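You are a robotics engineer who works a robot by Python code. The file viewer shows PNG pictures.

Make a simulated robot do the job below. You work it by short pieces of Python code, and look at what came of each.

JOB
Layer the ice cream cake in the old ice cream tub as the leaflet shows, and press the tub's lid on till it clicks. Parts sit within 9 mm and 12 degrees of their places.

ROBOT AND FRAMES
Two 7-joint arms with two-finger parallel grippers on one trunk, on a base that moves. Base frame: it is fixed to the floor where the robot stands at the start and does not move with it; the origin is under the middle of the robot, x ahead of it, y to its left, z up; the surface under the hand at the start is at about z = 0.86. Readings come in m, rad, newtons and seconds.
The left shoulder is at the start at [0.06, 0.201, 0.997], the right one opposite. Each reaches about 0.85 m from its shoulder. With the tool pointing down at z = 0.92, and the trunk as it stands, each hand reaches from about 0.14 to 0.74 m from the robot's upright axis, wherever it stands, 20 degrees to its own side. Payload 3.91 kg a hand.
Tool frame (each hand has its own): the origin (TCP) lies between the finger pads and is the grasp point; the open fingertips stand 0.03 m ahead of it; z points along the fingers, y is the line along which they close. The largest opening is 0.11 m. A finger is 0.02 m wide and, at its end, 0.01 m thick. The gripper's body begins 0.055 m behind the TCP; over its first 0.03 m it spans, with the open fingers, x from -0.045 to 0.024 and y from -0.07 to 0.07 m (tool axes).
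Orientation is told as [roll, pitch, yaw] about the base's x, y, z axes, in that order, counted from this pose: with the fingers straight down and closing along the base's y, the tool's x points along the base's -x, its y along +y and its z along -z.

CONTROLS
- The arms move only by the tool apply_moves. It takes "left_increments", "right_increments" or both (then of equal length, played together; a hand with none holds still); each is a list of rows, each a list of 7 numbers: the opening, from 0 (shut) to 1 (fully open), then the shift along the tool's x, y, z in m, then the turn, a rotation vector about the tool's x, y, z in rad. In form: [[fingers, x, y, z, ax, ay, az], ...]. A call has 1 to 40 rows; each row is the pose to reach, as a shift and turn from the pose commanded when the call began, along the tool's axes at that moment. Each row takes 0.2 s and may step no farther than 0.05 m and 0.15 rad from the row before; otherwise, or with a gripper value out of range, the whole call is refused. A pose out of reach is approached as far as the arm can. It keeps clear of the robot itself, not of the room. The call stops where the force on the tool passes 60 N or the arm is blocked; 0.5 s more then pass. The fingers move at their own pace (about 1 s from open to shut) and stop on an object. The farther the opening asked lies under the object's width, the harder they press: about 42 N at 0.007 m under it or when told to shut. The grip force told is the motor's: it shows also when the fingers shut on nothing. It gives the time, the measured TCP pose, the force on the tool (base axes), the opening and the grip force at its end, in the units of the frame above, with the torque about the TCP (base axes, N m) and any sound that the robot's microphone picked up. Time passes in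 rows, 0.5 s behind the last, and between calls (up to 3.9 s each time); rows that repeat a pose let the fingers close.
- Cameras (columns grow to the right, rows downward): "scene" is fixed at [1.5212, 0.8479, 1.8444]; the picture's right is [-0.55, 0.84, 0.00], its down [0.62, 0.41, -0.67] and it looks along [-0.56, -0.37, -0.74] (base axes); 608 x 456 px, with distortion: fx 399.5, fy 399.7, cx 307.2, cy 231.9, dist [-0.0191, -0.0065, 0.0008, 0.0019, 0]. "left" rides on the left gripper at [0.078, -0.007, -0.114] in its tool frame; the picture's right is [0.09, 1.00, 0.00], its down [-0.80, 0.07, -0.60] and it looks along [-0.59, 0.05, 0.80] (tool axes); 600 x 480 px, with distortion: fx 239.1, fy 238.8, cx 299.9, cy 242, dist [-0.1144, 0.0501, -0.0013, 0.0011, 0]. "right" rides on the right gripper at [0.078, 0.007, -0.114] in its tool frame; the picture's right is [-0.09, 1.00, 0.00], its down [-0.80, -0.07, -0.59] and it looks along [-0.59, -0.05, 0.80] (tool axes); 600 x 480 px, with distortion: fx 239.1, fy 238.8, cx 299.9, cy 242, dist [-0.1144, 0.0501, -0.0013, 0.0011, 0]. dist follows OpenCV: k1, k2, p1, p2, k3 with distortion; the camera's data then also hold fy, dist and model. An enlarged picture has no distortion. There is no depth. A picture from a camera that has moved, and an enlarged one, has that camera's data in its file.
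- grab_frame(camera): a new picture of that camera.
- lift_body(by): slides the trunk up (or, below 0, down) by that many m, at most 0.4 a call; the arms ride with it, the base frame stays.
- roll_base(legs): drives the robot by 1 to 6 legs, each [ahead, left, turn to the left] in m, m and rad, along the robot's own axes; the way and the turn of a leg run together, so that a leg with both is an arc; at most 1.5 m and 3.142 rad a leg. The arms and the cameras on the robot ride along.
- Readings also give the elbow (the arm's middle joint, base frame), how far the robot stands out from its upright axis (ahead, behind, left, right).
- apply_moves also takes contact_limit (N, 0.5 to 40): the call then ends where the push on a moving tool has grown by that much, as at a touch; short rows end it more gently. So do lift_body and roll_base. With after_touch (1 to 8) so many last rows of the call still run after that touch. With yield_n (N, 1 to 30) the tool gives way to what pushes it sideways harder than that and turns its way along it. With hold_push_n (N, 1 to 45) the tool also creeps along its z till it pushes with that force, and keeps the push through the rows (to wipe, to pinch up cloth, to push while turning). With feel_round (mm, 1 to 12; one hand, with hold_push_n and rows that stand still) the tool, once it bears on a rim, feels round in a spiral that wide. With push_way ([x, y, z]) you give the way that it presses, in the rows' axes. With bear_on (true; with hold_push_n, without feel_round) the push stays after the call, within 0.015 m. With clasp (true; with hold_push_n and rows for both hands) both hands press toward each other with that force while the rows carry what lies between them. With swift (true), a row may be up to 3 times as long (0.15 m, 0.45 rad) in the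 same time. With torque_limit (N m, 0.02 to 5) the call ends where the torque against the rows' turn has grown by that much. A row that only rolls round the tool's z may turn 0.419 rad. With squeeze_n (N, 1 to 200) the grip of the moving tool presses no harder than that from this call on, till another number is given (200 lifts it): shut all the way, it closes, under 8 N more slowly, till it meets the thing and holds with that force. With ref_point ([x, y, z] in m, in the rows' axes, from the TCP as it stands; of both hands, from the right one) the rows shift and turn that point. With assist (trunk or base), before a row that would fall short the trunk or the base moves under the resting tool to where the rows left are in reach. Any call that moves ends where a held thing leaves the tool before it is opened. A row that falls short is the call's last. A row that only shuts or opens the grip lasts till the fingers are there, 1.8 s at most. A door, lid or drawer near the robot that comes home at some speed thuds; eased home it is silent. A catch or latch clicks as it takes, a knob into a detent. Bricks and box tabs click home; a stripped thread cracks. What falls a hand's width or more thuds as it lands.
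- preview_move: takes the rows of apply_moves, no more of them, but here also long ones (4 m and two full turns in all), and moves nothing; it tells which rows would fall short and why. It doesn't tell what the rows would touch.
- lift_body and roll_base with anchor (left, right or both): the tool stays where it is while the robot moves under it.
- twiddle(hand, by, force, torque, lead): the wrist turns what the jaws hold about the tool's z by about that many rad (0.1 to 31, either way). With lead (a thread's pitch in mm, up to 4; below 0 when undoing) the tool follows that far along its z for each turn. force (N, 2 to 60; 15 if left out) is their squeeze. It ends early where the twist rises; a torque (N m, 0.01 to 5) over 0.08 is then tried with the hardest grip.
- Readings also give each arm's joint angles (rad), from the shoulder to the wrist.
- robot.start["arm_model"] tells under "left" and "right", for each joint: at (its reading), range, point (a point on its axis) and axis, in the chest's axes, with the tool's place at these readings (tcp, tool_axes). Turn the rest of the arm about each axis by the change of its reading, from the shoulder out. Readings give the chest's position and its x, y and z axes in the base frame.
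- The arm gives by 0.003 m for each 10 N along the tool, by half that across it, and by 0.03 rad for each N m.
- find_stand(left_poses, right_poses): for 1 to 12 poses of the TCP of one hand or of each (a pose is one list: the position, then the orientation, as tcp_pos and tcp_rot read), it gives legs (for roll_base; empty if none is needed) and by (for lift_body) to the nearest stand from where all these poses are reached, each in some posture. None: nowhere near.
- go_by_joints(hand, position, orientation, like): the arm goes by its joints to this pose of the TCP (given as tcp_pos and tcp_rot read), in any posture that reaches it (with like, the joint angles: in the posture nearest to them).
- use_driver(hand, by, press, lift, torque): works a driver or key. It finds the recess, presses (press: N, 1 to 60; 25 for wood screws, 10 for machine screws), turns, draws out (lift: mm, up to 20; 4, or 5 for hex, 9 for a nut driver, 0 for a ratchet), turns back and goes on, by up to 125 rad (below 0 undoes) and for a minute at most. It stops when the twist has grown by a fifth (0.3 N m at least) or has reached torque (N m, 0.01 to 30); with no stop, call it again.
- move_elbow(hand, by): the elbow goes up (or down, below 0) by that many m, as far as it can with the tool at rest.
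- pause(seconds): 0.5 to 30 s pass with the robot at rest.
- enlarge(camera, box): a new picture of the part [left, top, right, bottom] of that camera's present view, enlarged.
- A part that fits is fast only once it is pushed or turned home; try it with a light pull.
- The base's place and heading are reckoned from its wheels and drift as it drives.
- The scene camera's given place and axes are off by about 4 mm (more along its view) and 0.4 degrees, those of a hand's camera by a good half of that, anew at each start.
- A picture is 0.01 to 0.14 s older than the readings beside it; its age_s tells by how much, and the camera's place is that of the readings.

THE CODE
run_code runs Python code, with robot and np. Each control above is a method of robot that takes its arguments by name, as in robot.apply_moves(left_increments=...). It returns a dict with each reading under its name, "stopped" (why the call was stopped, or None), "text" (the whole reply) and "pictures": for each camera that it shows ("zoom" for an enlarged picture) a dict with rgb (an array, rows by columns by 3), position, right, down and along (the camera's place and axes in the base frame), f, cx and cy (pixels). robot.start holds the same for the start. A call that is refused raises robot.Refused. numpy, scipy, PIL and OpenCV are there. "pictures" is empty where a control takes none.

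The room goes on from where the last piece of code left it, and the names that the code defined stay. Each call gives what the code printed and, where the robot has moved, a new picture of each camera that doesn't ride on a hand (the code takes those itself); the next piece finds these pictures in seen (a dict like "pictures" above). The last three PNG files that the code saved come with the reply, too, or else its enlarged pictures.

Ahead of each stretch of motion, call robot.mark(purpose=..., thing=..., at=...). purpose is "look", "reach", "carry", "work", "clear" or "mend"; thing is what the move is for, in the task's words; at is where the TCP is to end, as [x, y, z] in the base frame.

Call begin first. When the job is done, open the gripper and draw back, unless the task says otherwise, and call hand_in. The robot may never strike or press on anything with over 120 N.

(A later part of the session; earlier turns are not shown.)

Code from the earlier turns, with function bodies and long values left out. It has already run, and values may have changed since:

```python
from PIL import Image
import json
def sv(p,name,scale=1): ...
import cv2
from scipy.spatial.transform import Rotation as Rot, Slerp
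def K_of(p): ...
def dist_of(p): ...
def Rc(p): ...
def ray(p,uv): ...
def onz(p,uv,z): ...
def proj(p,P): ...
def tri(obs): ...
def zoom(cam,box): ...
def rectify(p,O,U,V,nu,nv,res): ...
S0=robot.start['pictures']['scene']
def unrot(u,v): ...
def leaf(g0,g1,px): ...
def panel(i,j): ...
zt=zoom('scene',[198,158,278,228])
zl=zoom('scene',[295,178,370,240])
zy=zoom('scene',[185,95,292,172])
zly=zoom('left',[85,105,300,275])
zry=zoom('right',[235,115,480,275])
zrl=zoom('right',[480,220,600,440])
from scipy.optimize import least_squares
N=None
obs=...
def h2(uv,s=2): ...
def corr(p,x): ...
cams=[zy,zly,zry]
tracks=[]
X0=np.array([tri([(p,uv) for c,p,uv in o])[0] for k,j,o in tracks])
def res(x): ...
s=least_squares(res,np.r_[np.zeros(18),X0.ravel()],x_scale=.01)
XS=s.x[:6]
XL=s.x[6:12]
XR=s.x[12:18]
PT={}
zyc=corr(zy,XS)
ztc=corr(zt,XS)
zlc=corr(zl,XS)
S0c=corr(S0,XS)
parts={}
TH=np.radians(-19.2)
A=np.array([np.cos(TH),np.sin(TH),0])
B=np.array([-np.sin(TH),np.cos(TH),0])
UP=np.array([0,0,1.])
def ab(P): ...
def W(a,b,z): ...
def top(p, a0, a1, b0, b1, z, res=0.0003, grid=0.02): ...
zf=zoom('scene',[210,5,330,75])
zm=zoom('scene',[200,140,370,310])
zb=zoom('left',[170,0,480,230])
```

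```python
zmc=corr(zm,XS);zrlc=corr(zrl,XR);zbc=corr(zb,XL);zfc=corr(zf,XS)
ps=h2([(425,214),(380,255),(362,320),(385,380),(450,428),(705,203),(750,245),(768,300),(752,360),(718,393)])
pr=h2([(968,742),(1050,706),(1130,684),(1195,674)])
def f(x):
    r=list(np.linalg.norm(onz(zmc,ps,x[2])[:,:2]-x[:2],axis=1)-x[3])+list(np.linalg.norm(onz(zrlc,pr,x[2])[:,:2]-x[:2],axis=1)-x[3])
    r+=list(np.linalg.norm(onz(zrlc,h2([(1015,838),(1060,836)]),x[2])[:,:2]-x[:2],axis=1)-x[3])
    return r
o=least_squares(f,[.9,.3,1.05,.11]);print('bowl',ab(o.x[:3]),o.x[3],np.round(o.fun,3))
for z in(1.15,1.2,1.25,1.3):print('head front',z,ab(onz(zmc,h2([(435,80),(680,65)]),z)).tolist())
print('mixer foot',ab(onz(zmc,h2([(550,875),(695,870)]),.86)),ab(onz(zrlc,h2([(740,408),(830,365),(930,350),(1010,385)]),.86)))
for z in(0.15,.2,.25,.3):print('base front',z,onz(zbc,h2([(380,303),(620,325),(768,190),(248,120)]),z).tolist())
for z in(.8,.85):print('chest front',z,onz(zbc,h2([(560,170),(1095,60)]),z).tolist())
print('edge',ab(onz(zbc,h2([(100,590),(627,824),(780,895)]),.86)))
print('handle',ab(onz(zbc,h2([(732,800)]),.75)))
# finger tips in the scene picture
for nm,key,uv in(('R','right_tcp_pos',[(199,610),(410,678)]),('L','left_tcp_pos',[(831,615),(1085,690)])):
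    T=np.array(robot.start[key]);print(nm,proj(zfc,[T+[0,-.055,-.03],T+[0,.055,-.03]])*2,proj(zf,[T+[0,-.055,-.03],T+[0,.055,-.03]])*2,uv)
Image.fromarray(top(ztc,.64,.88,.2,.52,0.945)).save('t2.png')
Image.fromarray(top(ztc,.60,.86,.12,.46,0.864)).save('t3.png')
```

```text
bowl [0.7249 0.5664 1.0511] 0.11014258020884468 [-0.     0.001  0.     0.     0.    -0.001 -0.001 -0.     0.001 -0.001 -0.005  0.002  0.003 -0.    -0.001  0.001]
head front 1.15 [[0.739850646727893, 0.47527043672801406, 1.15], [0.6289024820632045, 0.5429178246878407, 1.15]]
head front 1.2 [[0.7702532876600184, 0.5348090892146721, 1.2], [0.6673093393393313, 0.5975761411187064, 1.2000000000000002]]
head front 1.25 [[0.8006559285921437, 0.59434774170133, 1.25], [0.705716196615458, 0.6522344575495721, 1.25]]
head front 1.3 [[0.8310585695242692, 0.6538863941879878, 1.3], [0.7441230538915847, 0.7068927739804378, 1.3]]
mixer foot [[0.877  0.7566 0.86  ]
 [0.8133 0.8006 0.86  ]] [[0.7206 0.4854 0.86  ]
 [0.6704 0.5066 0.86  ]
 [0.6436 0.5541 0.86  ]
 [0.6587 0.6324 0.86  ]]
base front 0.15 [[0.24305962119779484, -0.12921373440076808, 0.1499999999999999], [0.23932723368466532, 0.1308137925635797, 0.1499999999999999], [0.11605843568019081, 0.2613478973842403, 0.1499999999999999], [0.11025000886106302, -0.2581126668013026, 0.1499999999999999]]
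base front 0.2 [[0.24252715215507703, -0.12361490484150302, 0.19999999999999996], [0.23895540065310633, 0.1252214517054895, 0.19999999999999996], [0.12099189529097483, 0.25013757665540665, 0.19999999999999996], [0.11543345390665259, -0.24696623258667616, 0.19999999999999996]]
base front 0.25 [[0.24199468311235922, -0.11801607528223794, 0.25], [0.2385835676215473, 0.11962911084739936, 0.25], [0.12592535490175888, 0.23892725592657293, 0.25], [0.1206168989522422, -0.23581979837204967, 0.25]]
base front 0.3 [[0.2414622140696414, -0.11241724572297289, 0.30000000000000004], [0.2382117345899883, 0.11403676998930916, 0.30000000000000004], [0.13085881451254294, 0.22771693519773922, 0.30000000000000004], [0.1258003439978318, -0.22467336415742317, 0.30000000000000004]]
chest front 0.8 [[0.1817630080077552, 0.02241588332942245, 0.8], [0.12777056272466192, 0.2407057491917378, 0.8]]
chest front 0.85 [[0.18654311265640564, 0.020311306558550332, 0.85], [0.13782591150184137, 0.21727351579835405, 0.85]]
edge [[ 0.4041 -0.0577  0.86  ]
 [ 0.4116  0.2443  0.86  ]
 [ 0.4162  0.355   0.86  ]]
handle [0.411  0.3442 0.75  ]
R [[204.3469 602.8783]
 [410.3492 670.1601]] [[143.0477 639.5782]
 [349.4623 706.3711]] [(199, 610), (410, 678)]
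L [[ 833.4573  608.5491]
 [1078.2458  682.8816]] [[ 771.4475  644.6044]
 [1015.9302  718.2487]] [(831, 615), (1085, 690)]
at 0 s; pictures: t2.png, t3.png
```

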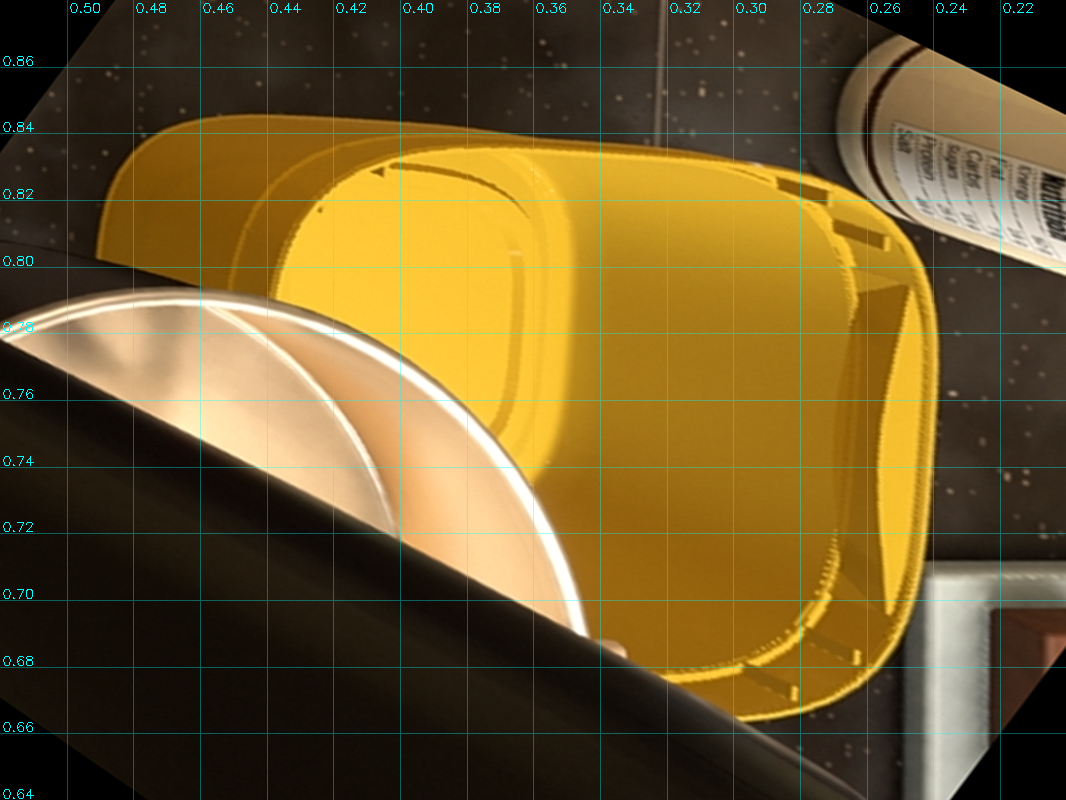

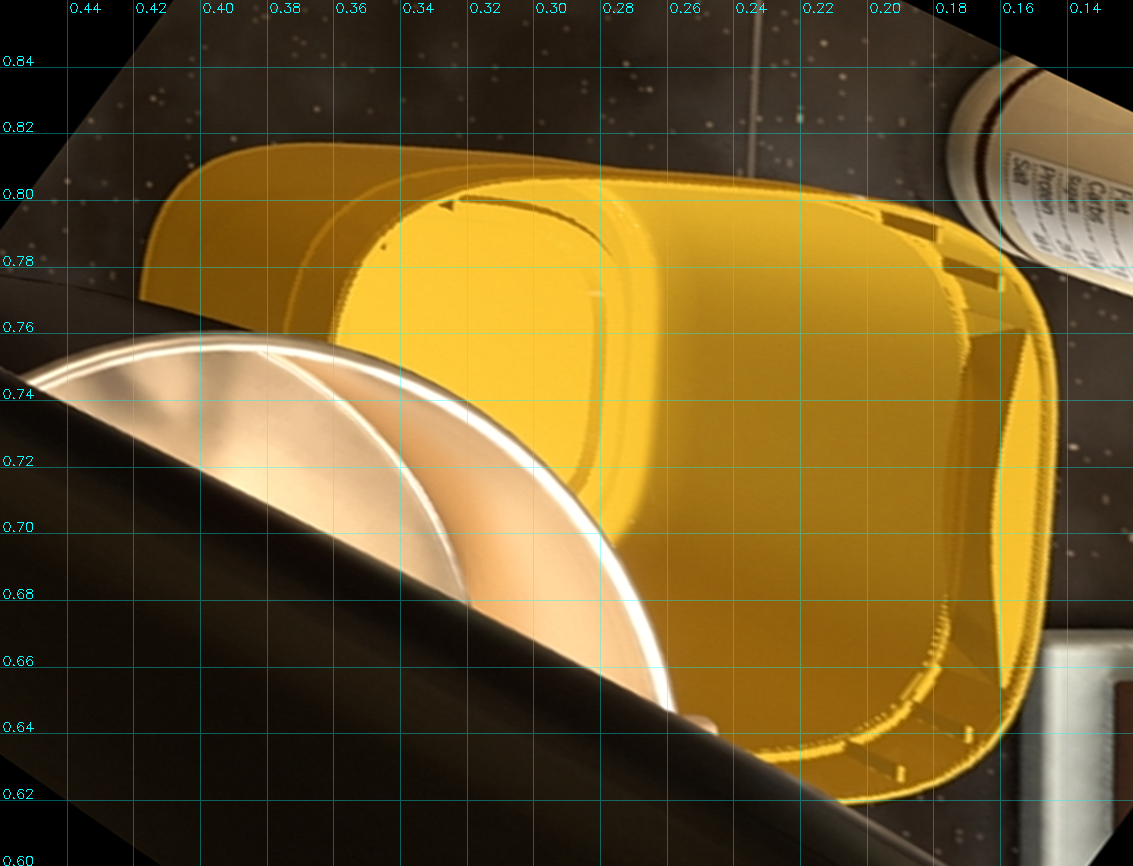

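```python
print('cab bottom',ab(onz(zbc,h2([(0,270),(640,618),(1100,870)]),.1)))
goal=W(0.115,0.36,0);print(goal)
robot.mark(purpose='reach',thing='wafers on the tray and the tub',at=[0.332+goal[0],-0.296+goal[1],1.133])
r=robot.roll_base(legs=[[float(goal[0]),float(goal[1]),0.0]])
print(r['text']);last=r
L1=robot.grab_frame(camera='left')['pictures']['left'];R1=robot.grab_frame(camera='right')['pictures']['right']
sv(L1,'l.png',2);sv(R1,'r.png',2)
```

```text
cab bottom [[ 0.4185 -0.4378  0.1   ]
 [ 0.4547  0.3888  0.1   ]
 [ 0.4958  1.2709  0.1   ]]
[0.227  0.3022 0.    ]
t: 2.7
left_tcp_pos: [0.5347, 0.3171, 1.198]
left_tcp_rot: [0.001, 0.001, -0.008]
left_force: [0.2, 0.3, 0.3]
left_wrist_torque: [0.02, -0.02, -0.02]
left_width: 0.1101
left_grasp_force: 0.0
left_joint angles: [-1.122, 0.284, -0.283, 1.323, -0.157, 1.806, 0.822]
left_elbow: [0.3301, 0.5423, 1.3302]
right_tcp_pos: [0.5559, 0.0112, 1.132]
right_tcp_rot: [0.0, 0.002, -0.009]
right_force: [0.0, 0.3, 0.4]
right_wrist_torque: [-0.03, 0.01, 0.03]
right_width: 0.1101
right_grasp_force: 0.1
right_joint angles: [0.291, -0.12, 0.346, 1.63, -0.309, 1.642, 0.033]
right_elbow: [0.2448, 0.006, 1.3146]
trunk travel left (down, up): [-0.441, 0.149]
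robot x, y, heading: [0.2261, 0.3118, -0.005]
stands out: [0.378, 0.287, 0.309, 0.366]
chest position: [0.2274, 0.3096, 0.9964]
chest axes: [[1.0, -0.0088, -0.0011], [0.0088, 1.0, 0.0005], [0.0011, -0.0005, 1.0]]
at 3 s; pictures: scene, l.png, r.png
```

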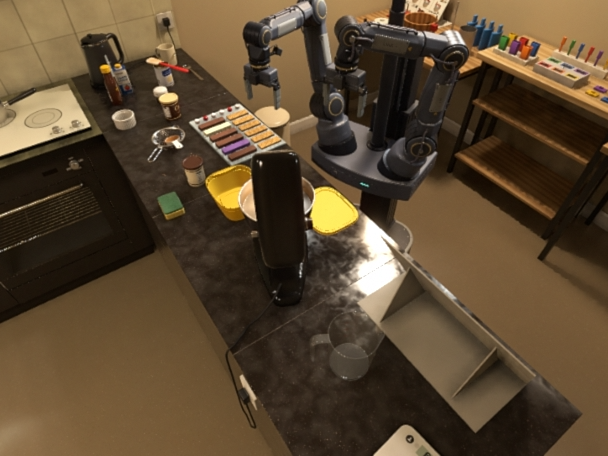

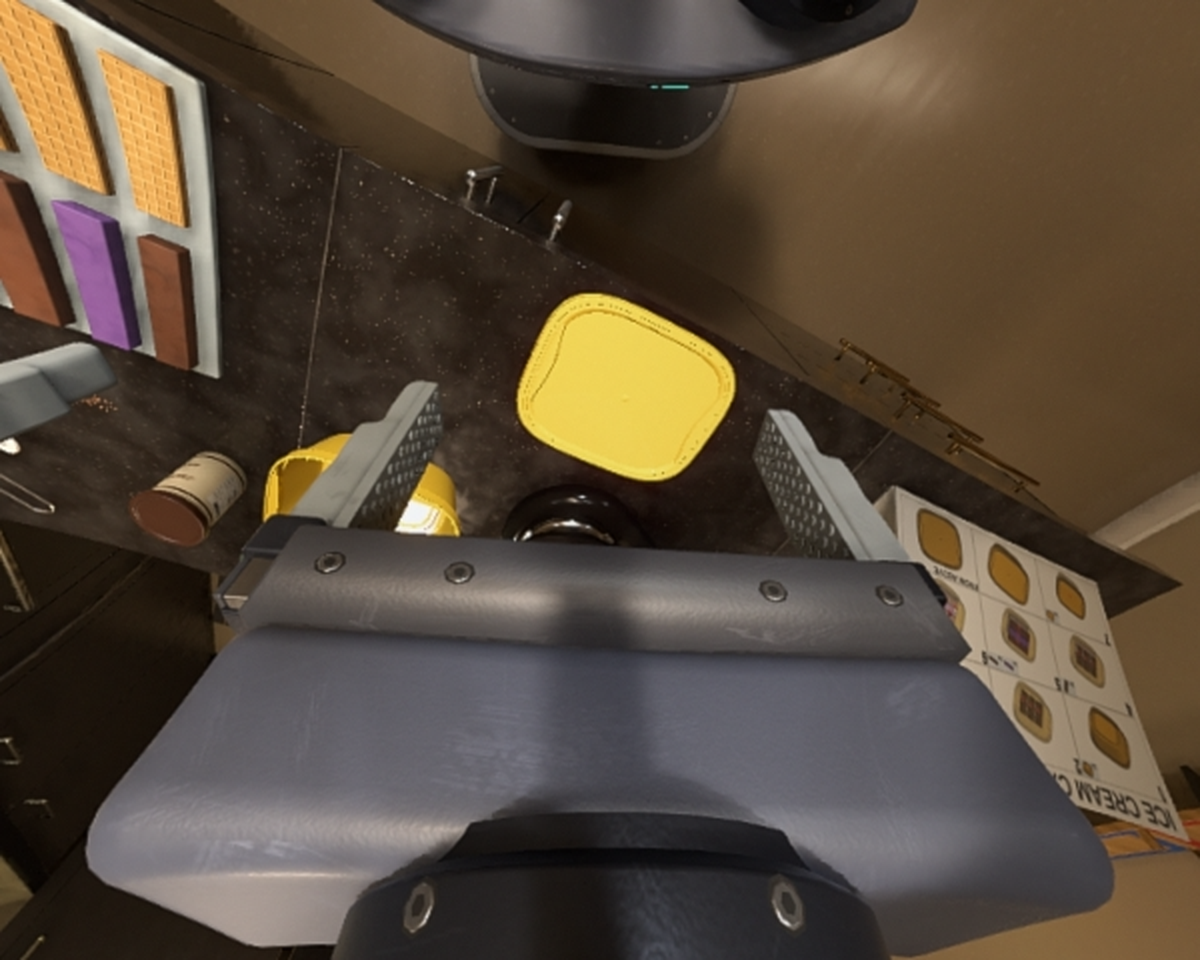

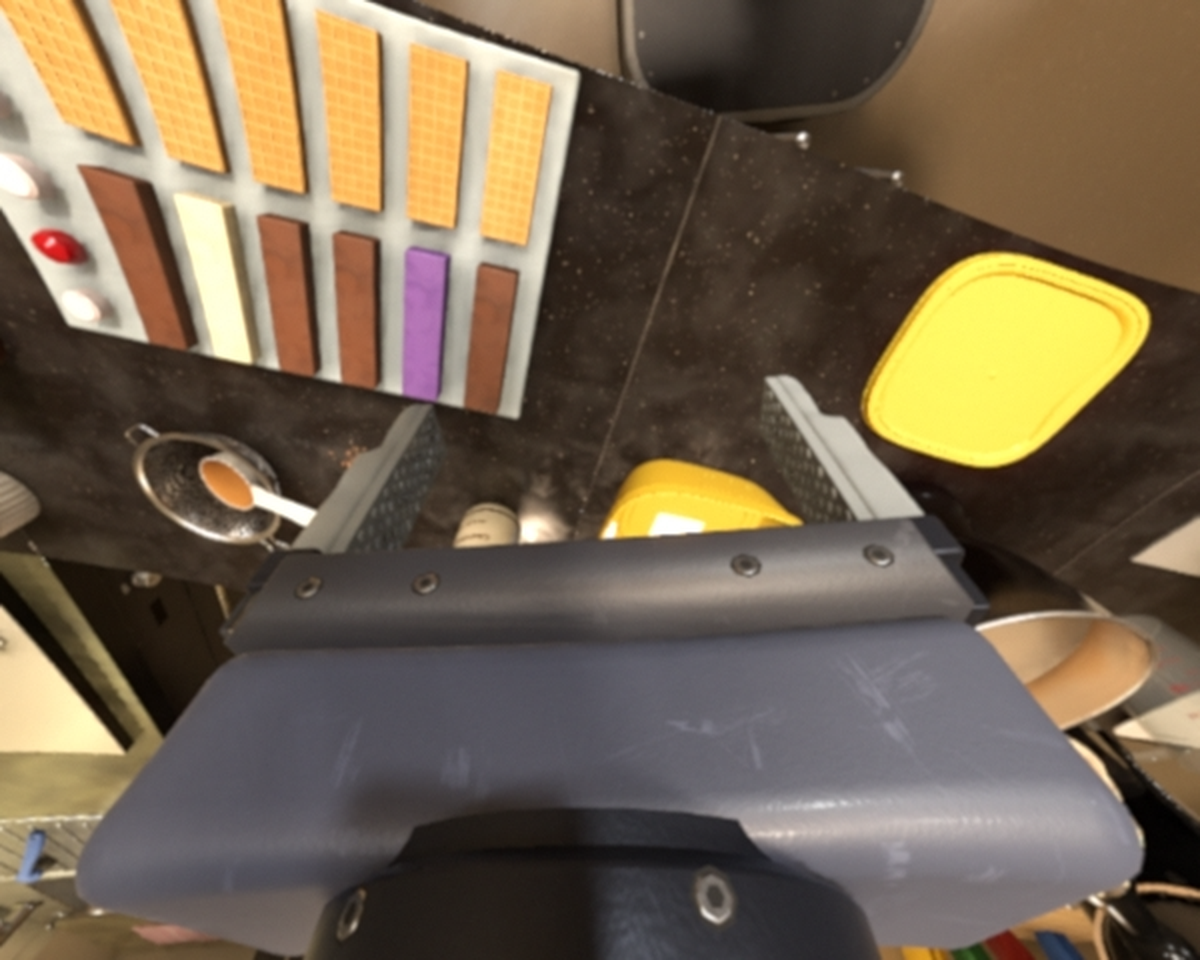

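```python
st1=r
z1r=zoom('right',[60,0,310,215]);sv(z1r,'a.png',2)
z1l=zoom('left',[0,0,130,195]);sv(z1l,'b.png',2)
z1ll=zoom('left',[250,140,378,246]);sv(z1ll,'c.png',2)
```

```text
at 3 s; pictures: a.png, b.png, c.png
```

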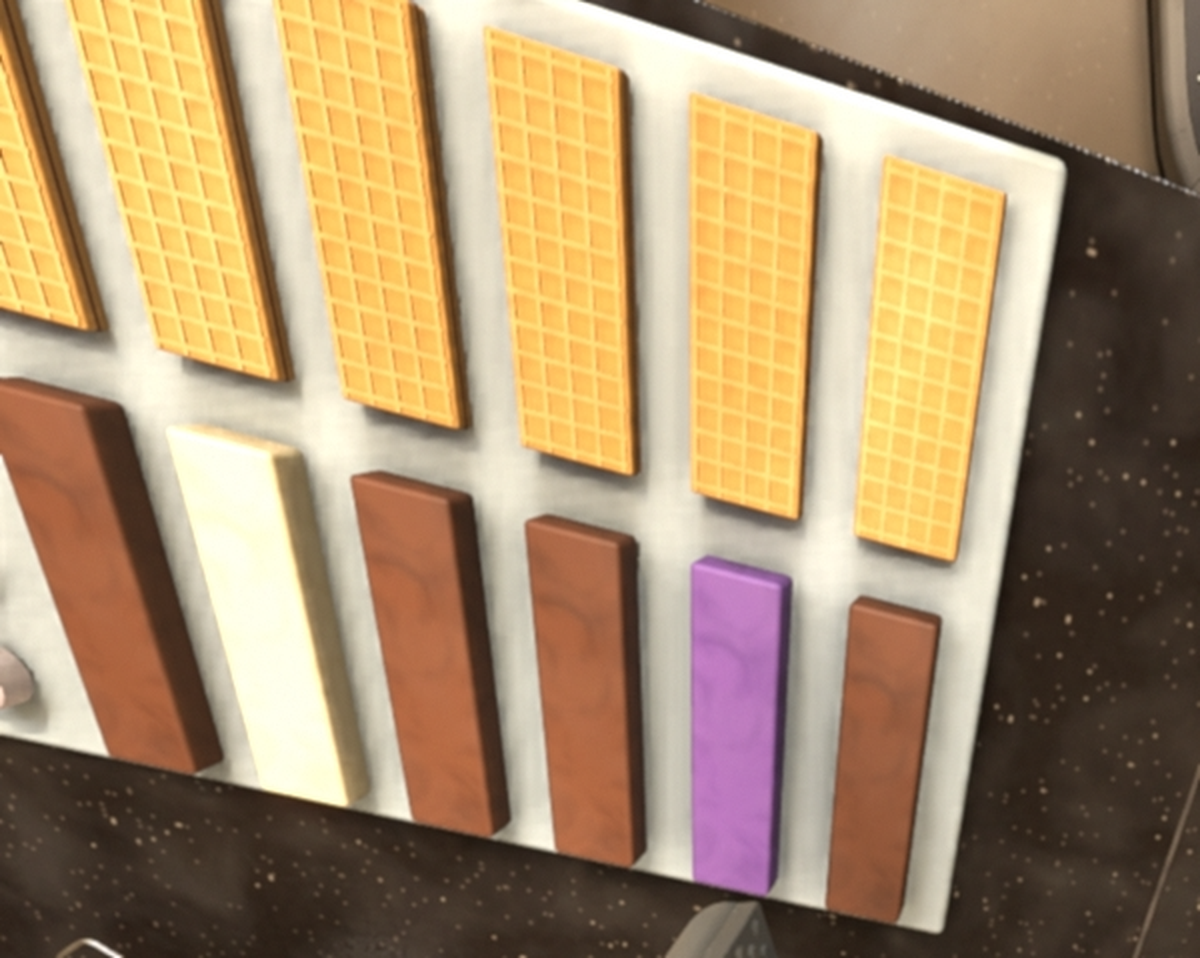

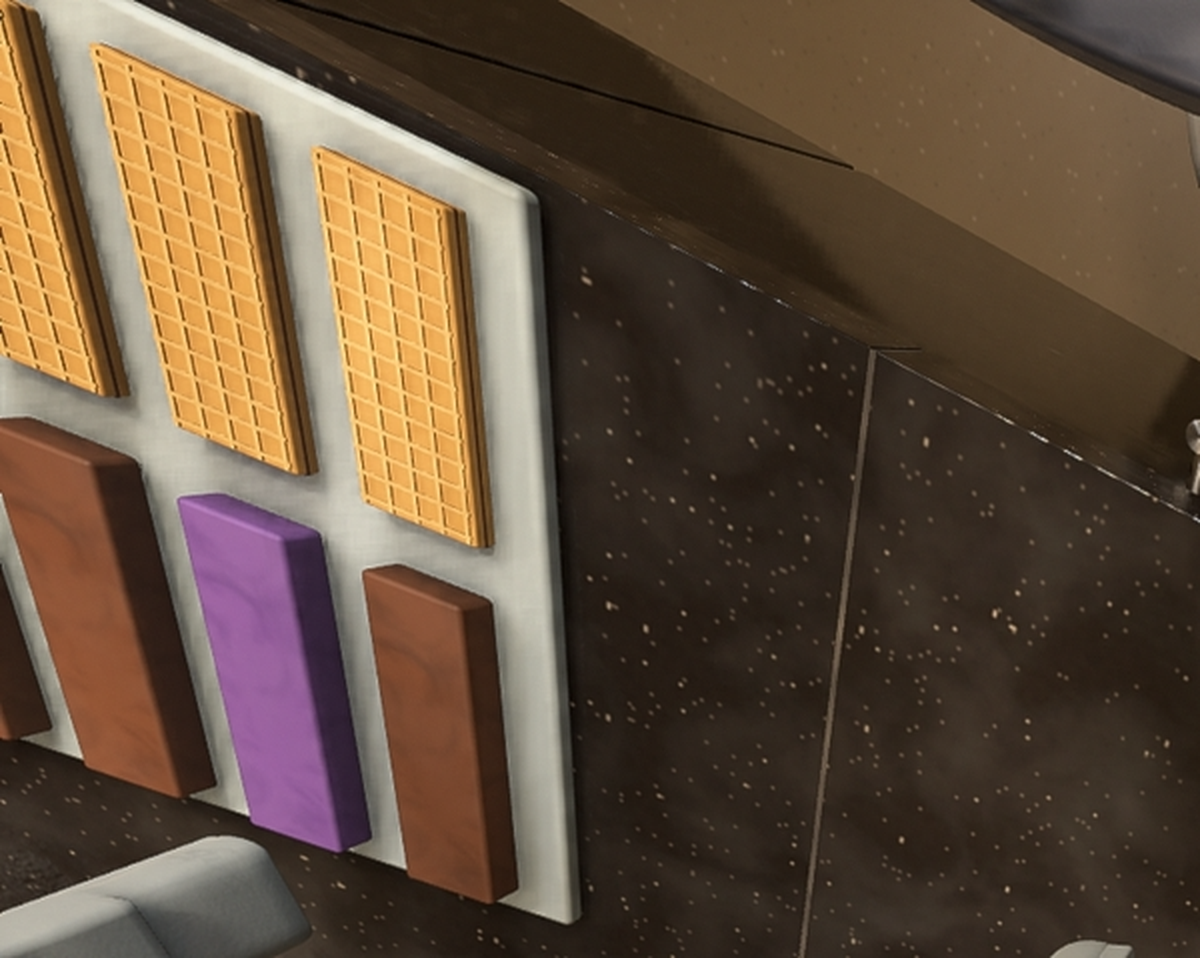

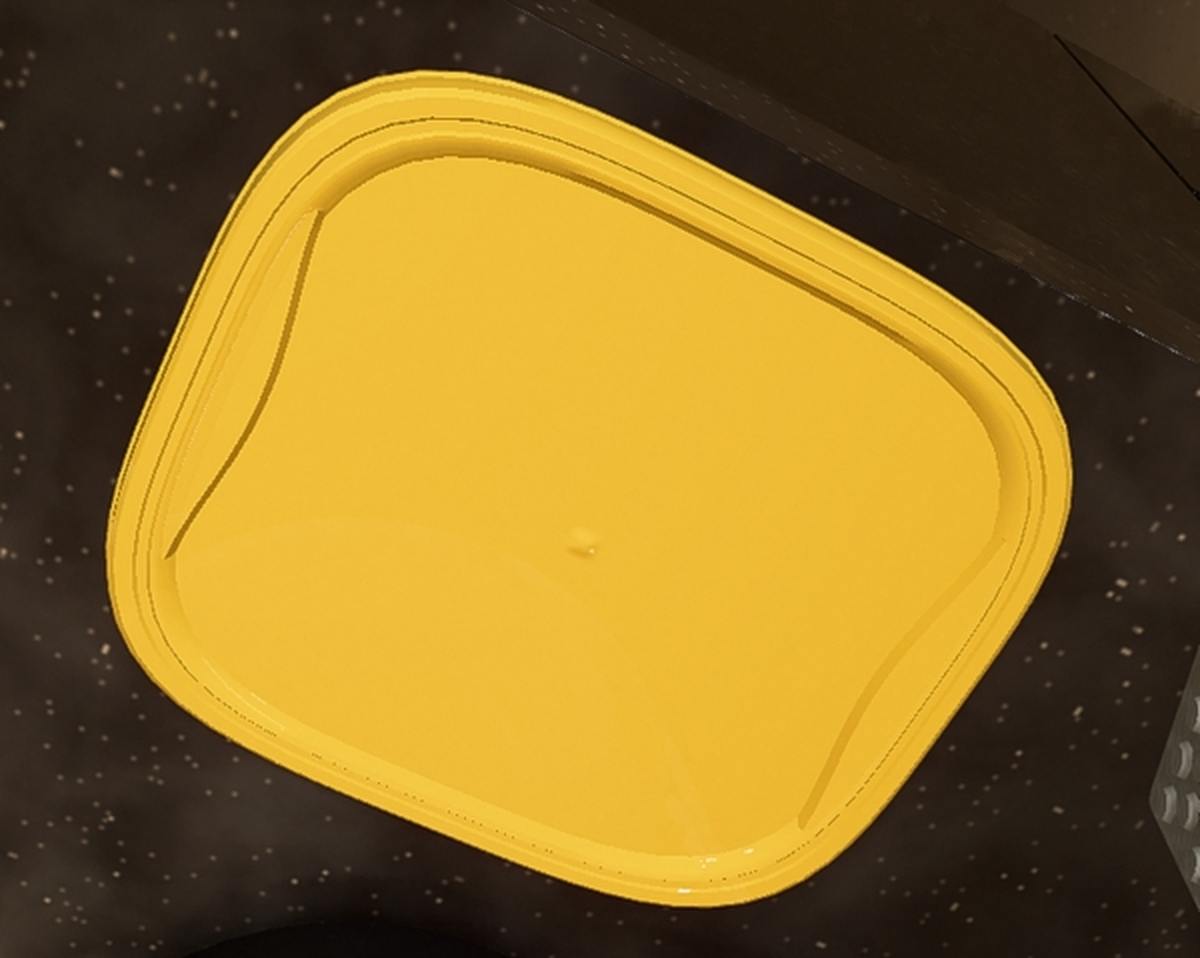

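```python
z1rl=zoom('right',[425,120,585,240]);sv(z1rl,'a.png',2)
z1lt=zoom('left',[120,205,240,280]);sv(z1lt,'b.png',2)
z1f=zoom('scene',[240,55,375,135]);sv(z1f,'c.png',2)
```

```text
at 3 s; pictures: a.png, b.png, c.png
```

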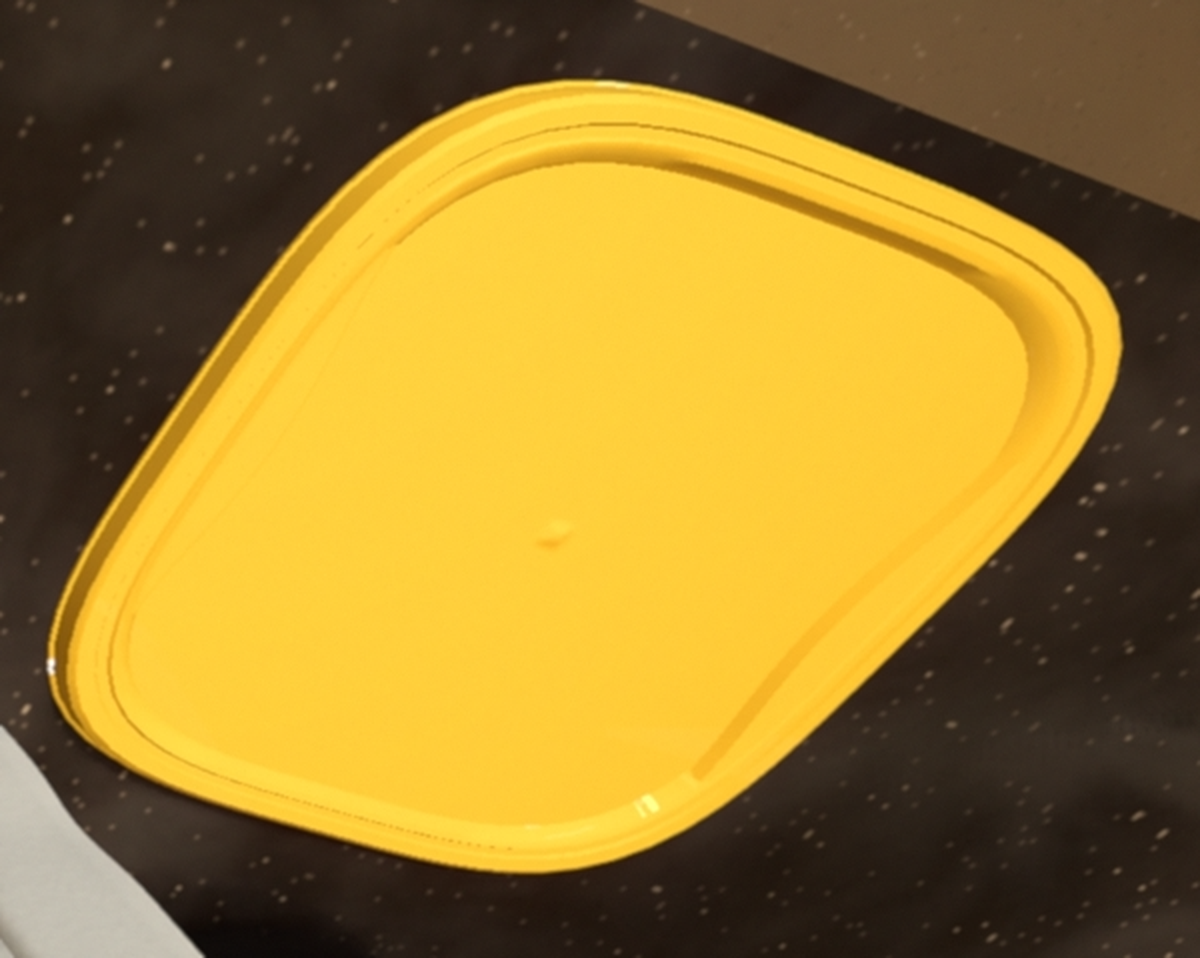

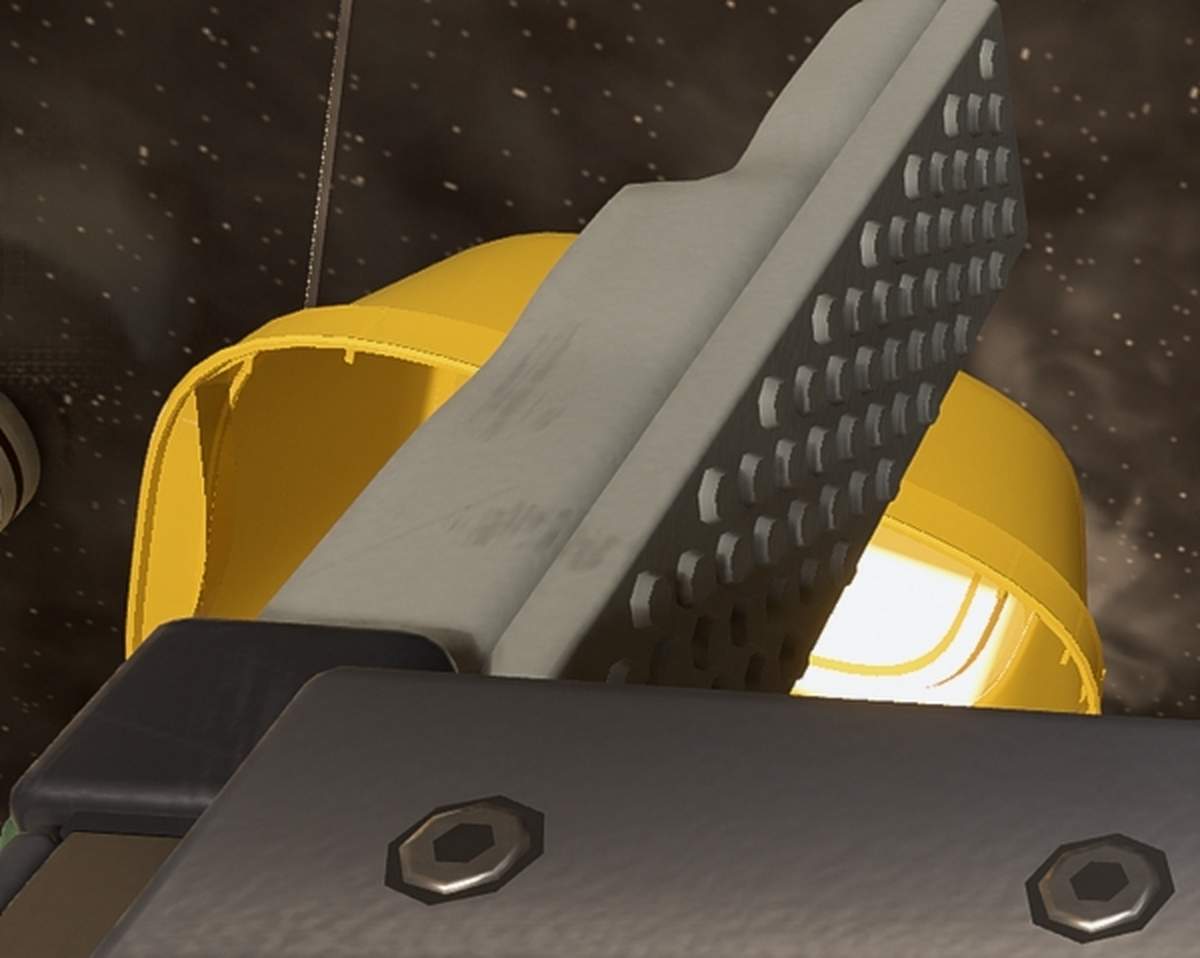

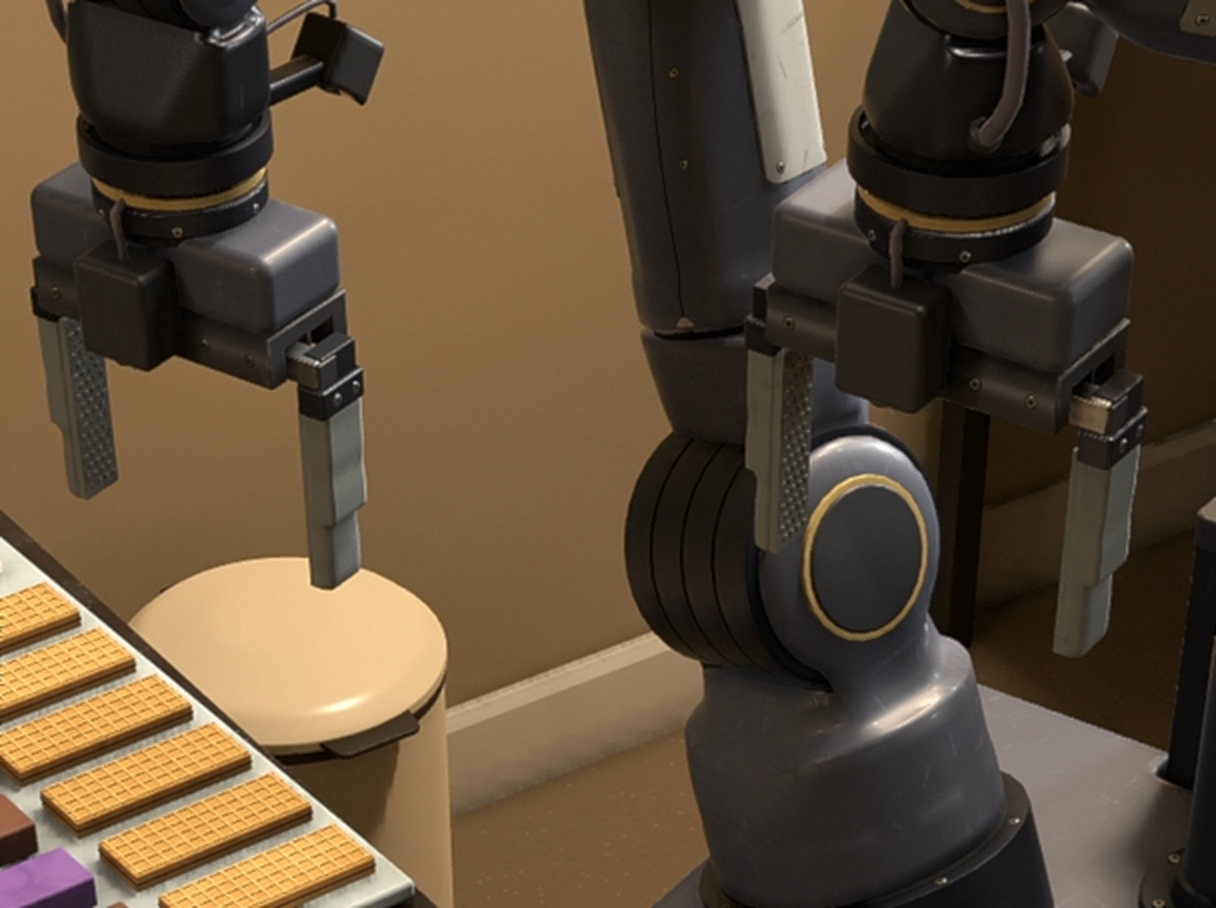

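```python
z1rf=zoom('right',[190,170,410,280]);sv(z1rf,'a.png',2)
z1lf=zoom('left',[190,170,410,280]);sv(z1lf,'b.png',2)
```

```text
at 3 s; pictures: a.png, b.png
```

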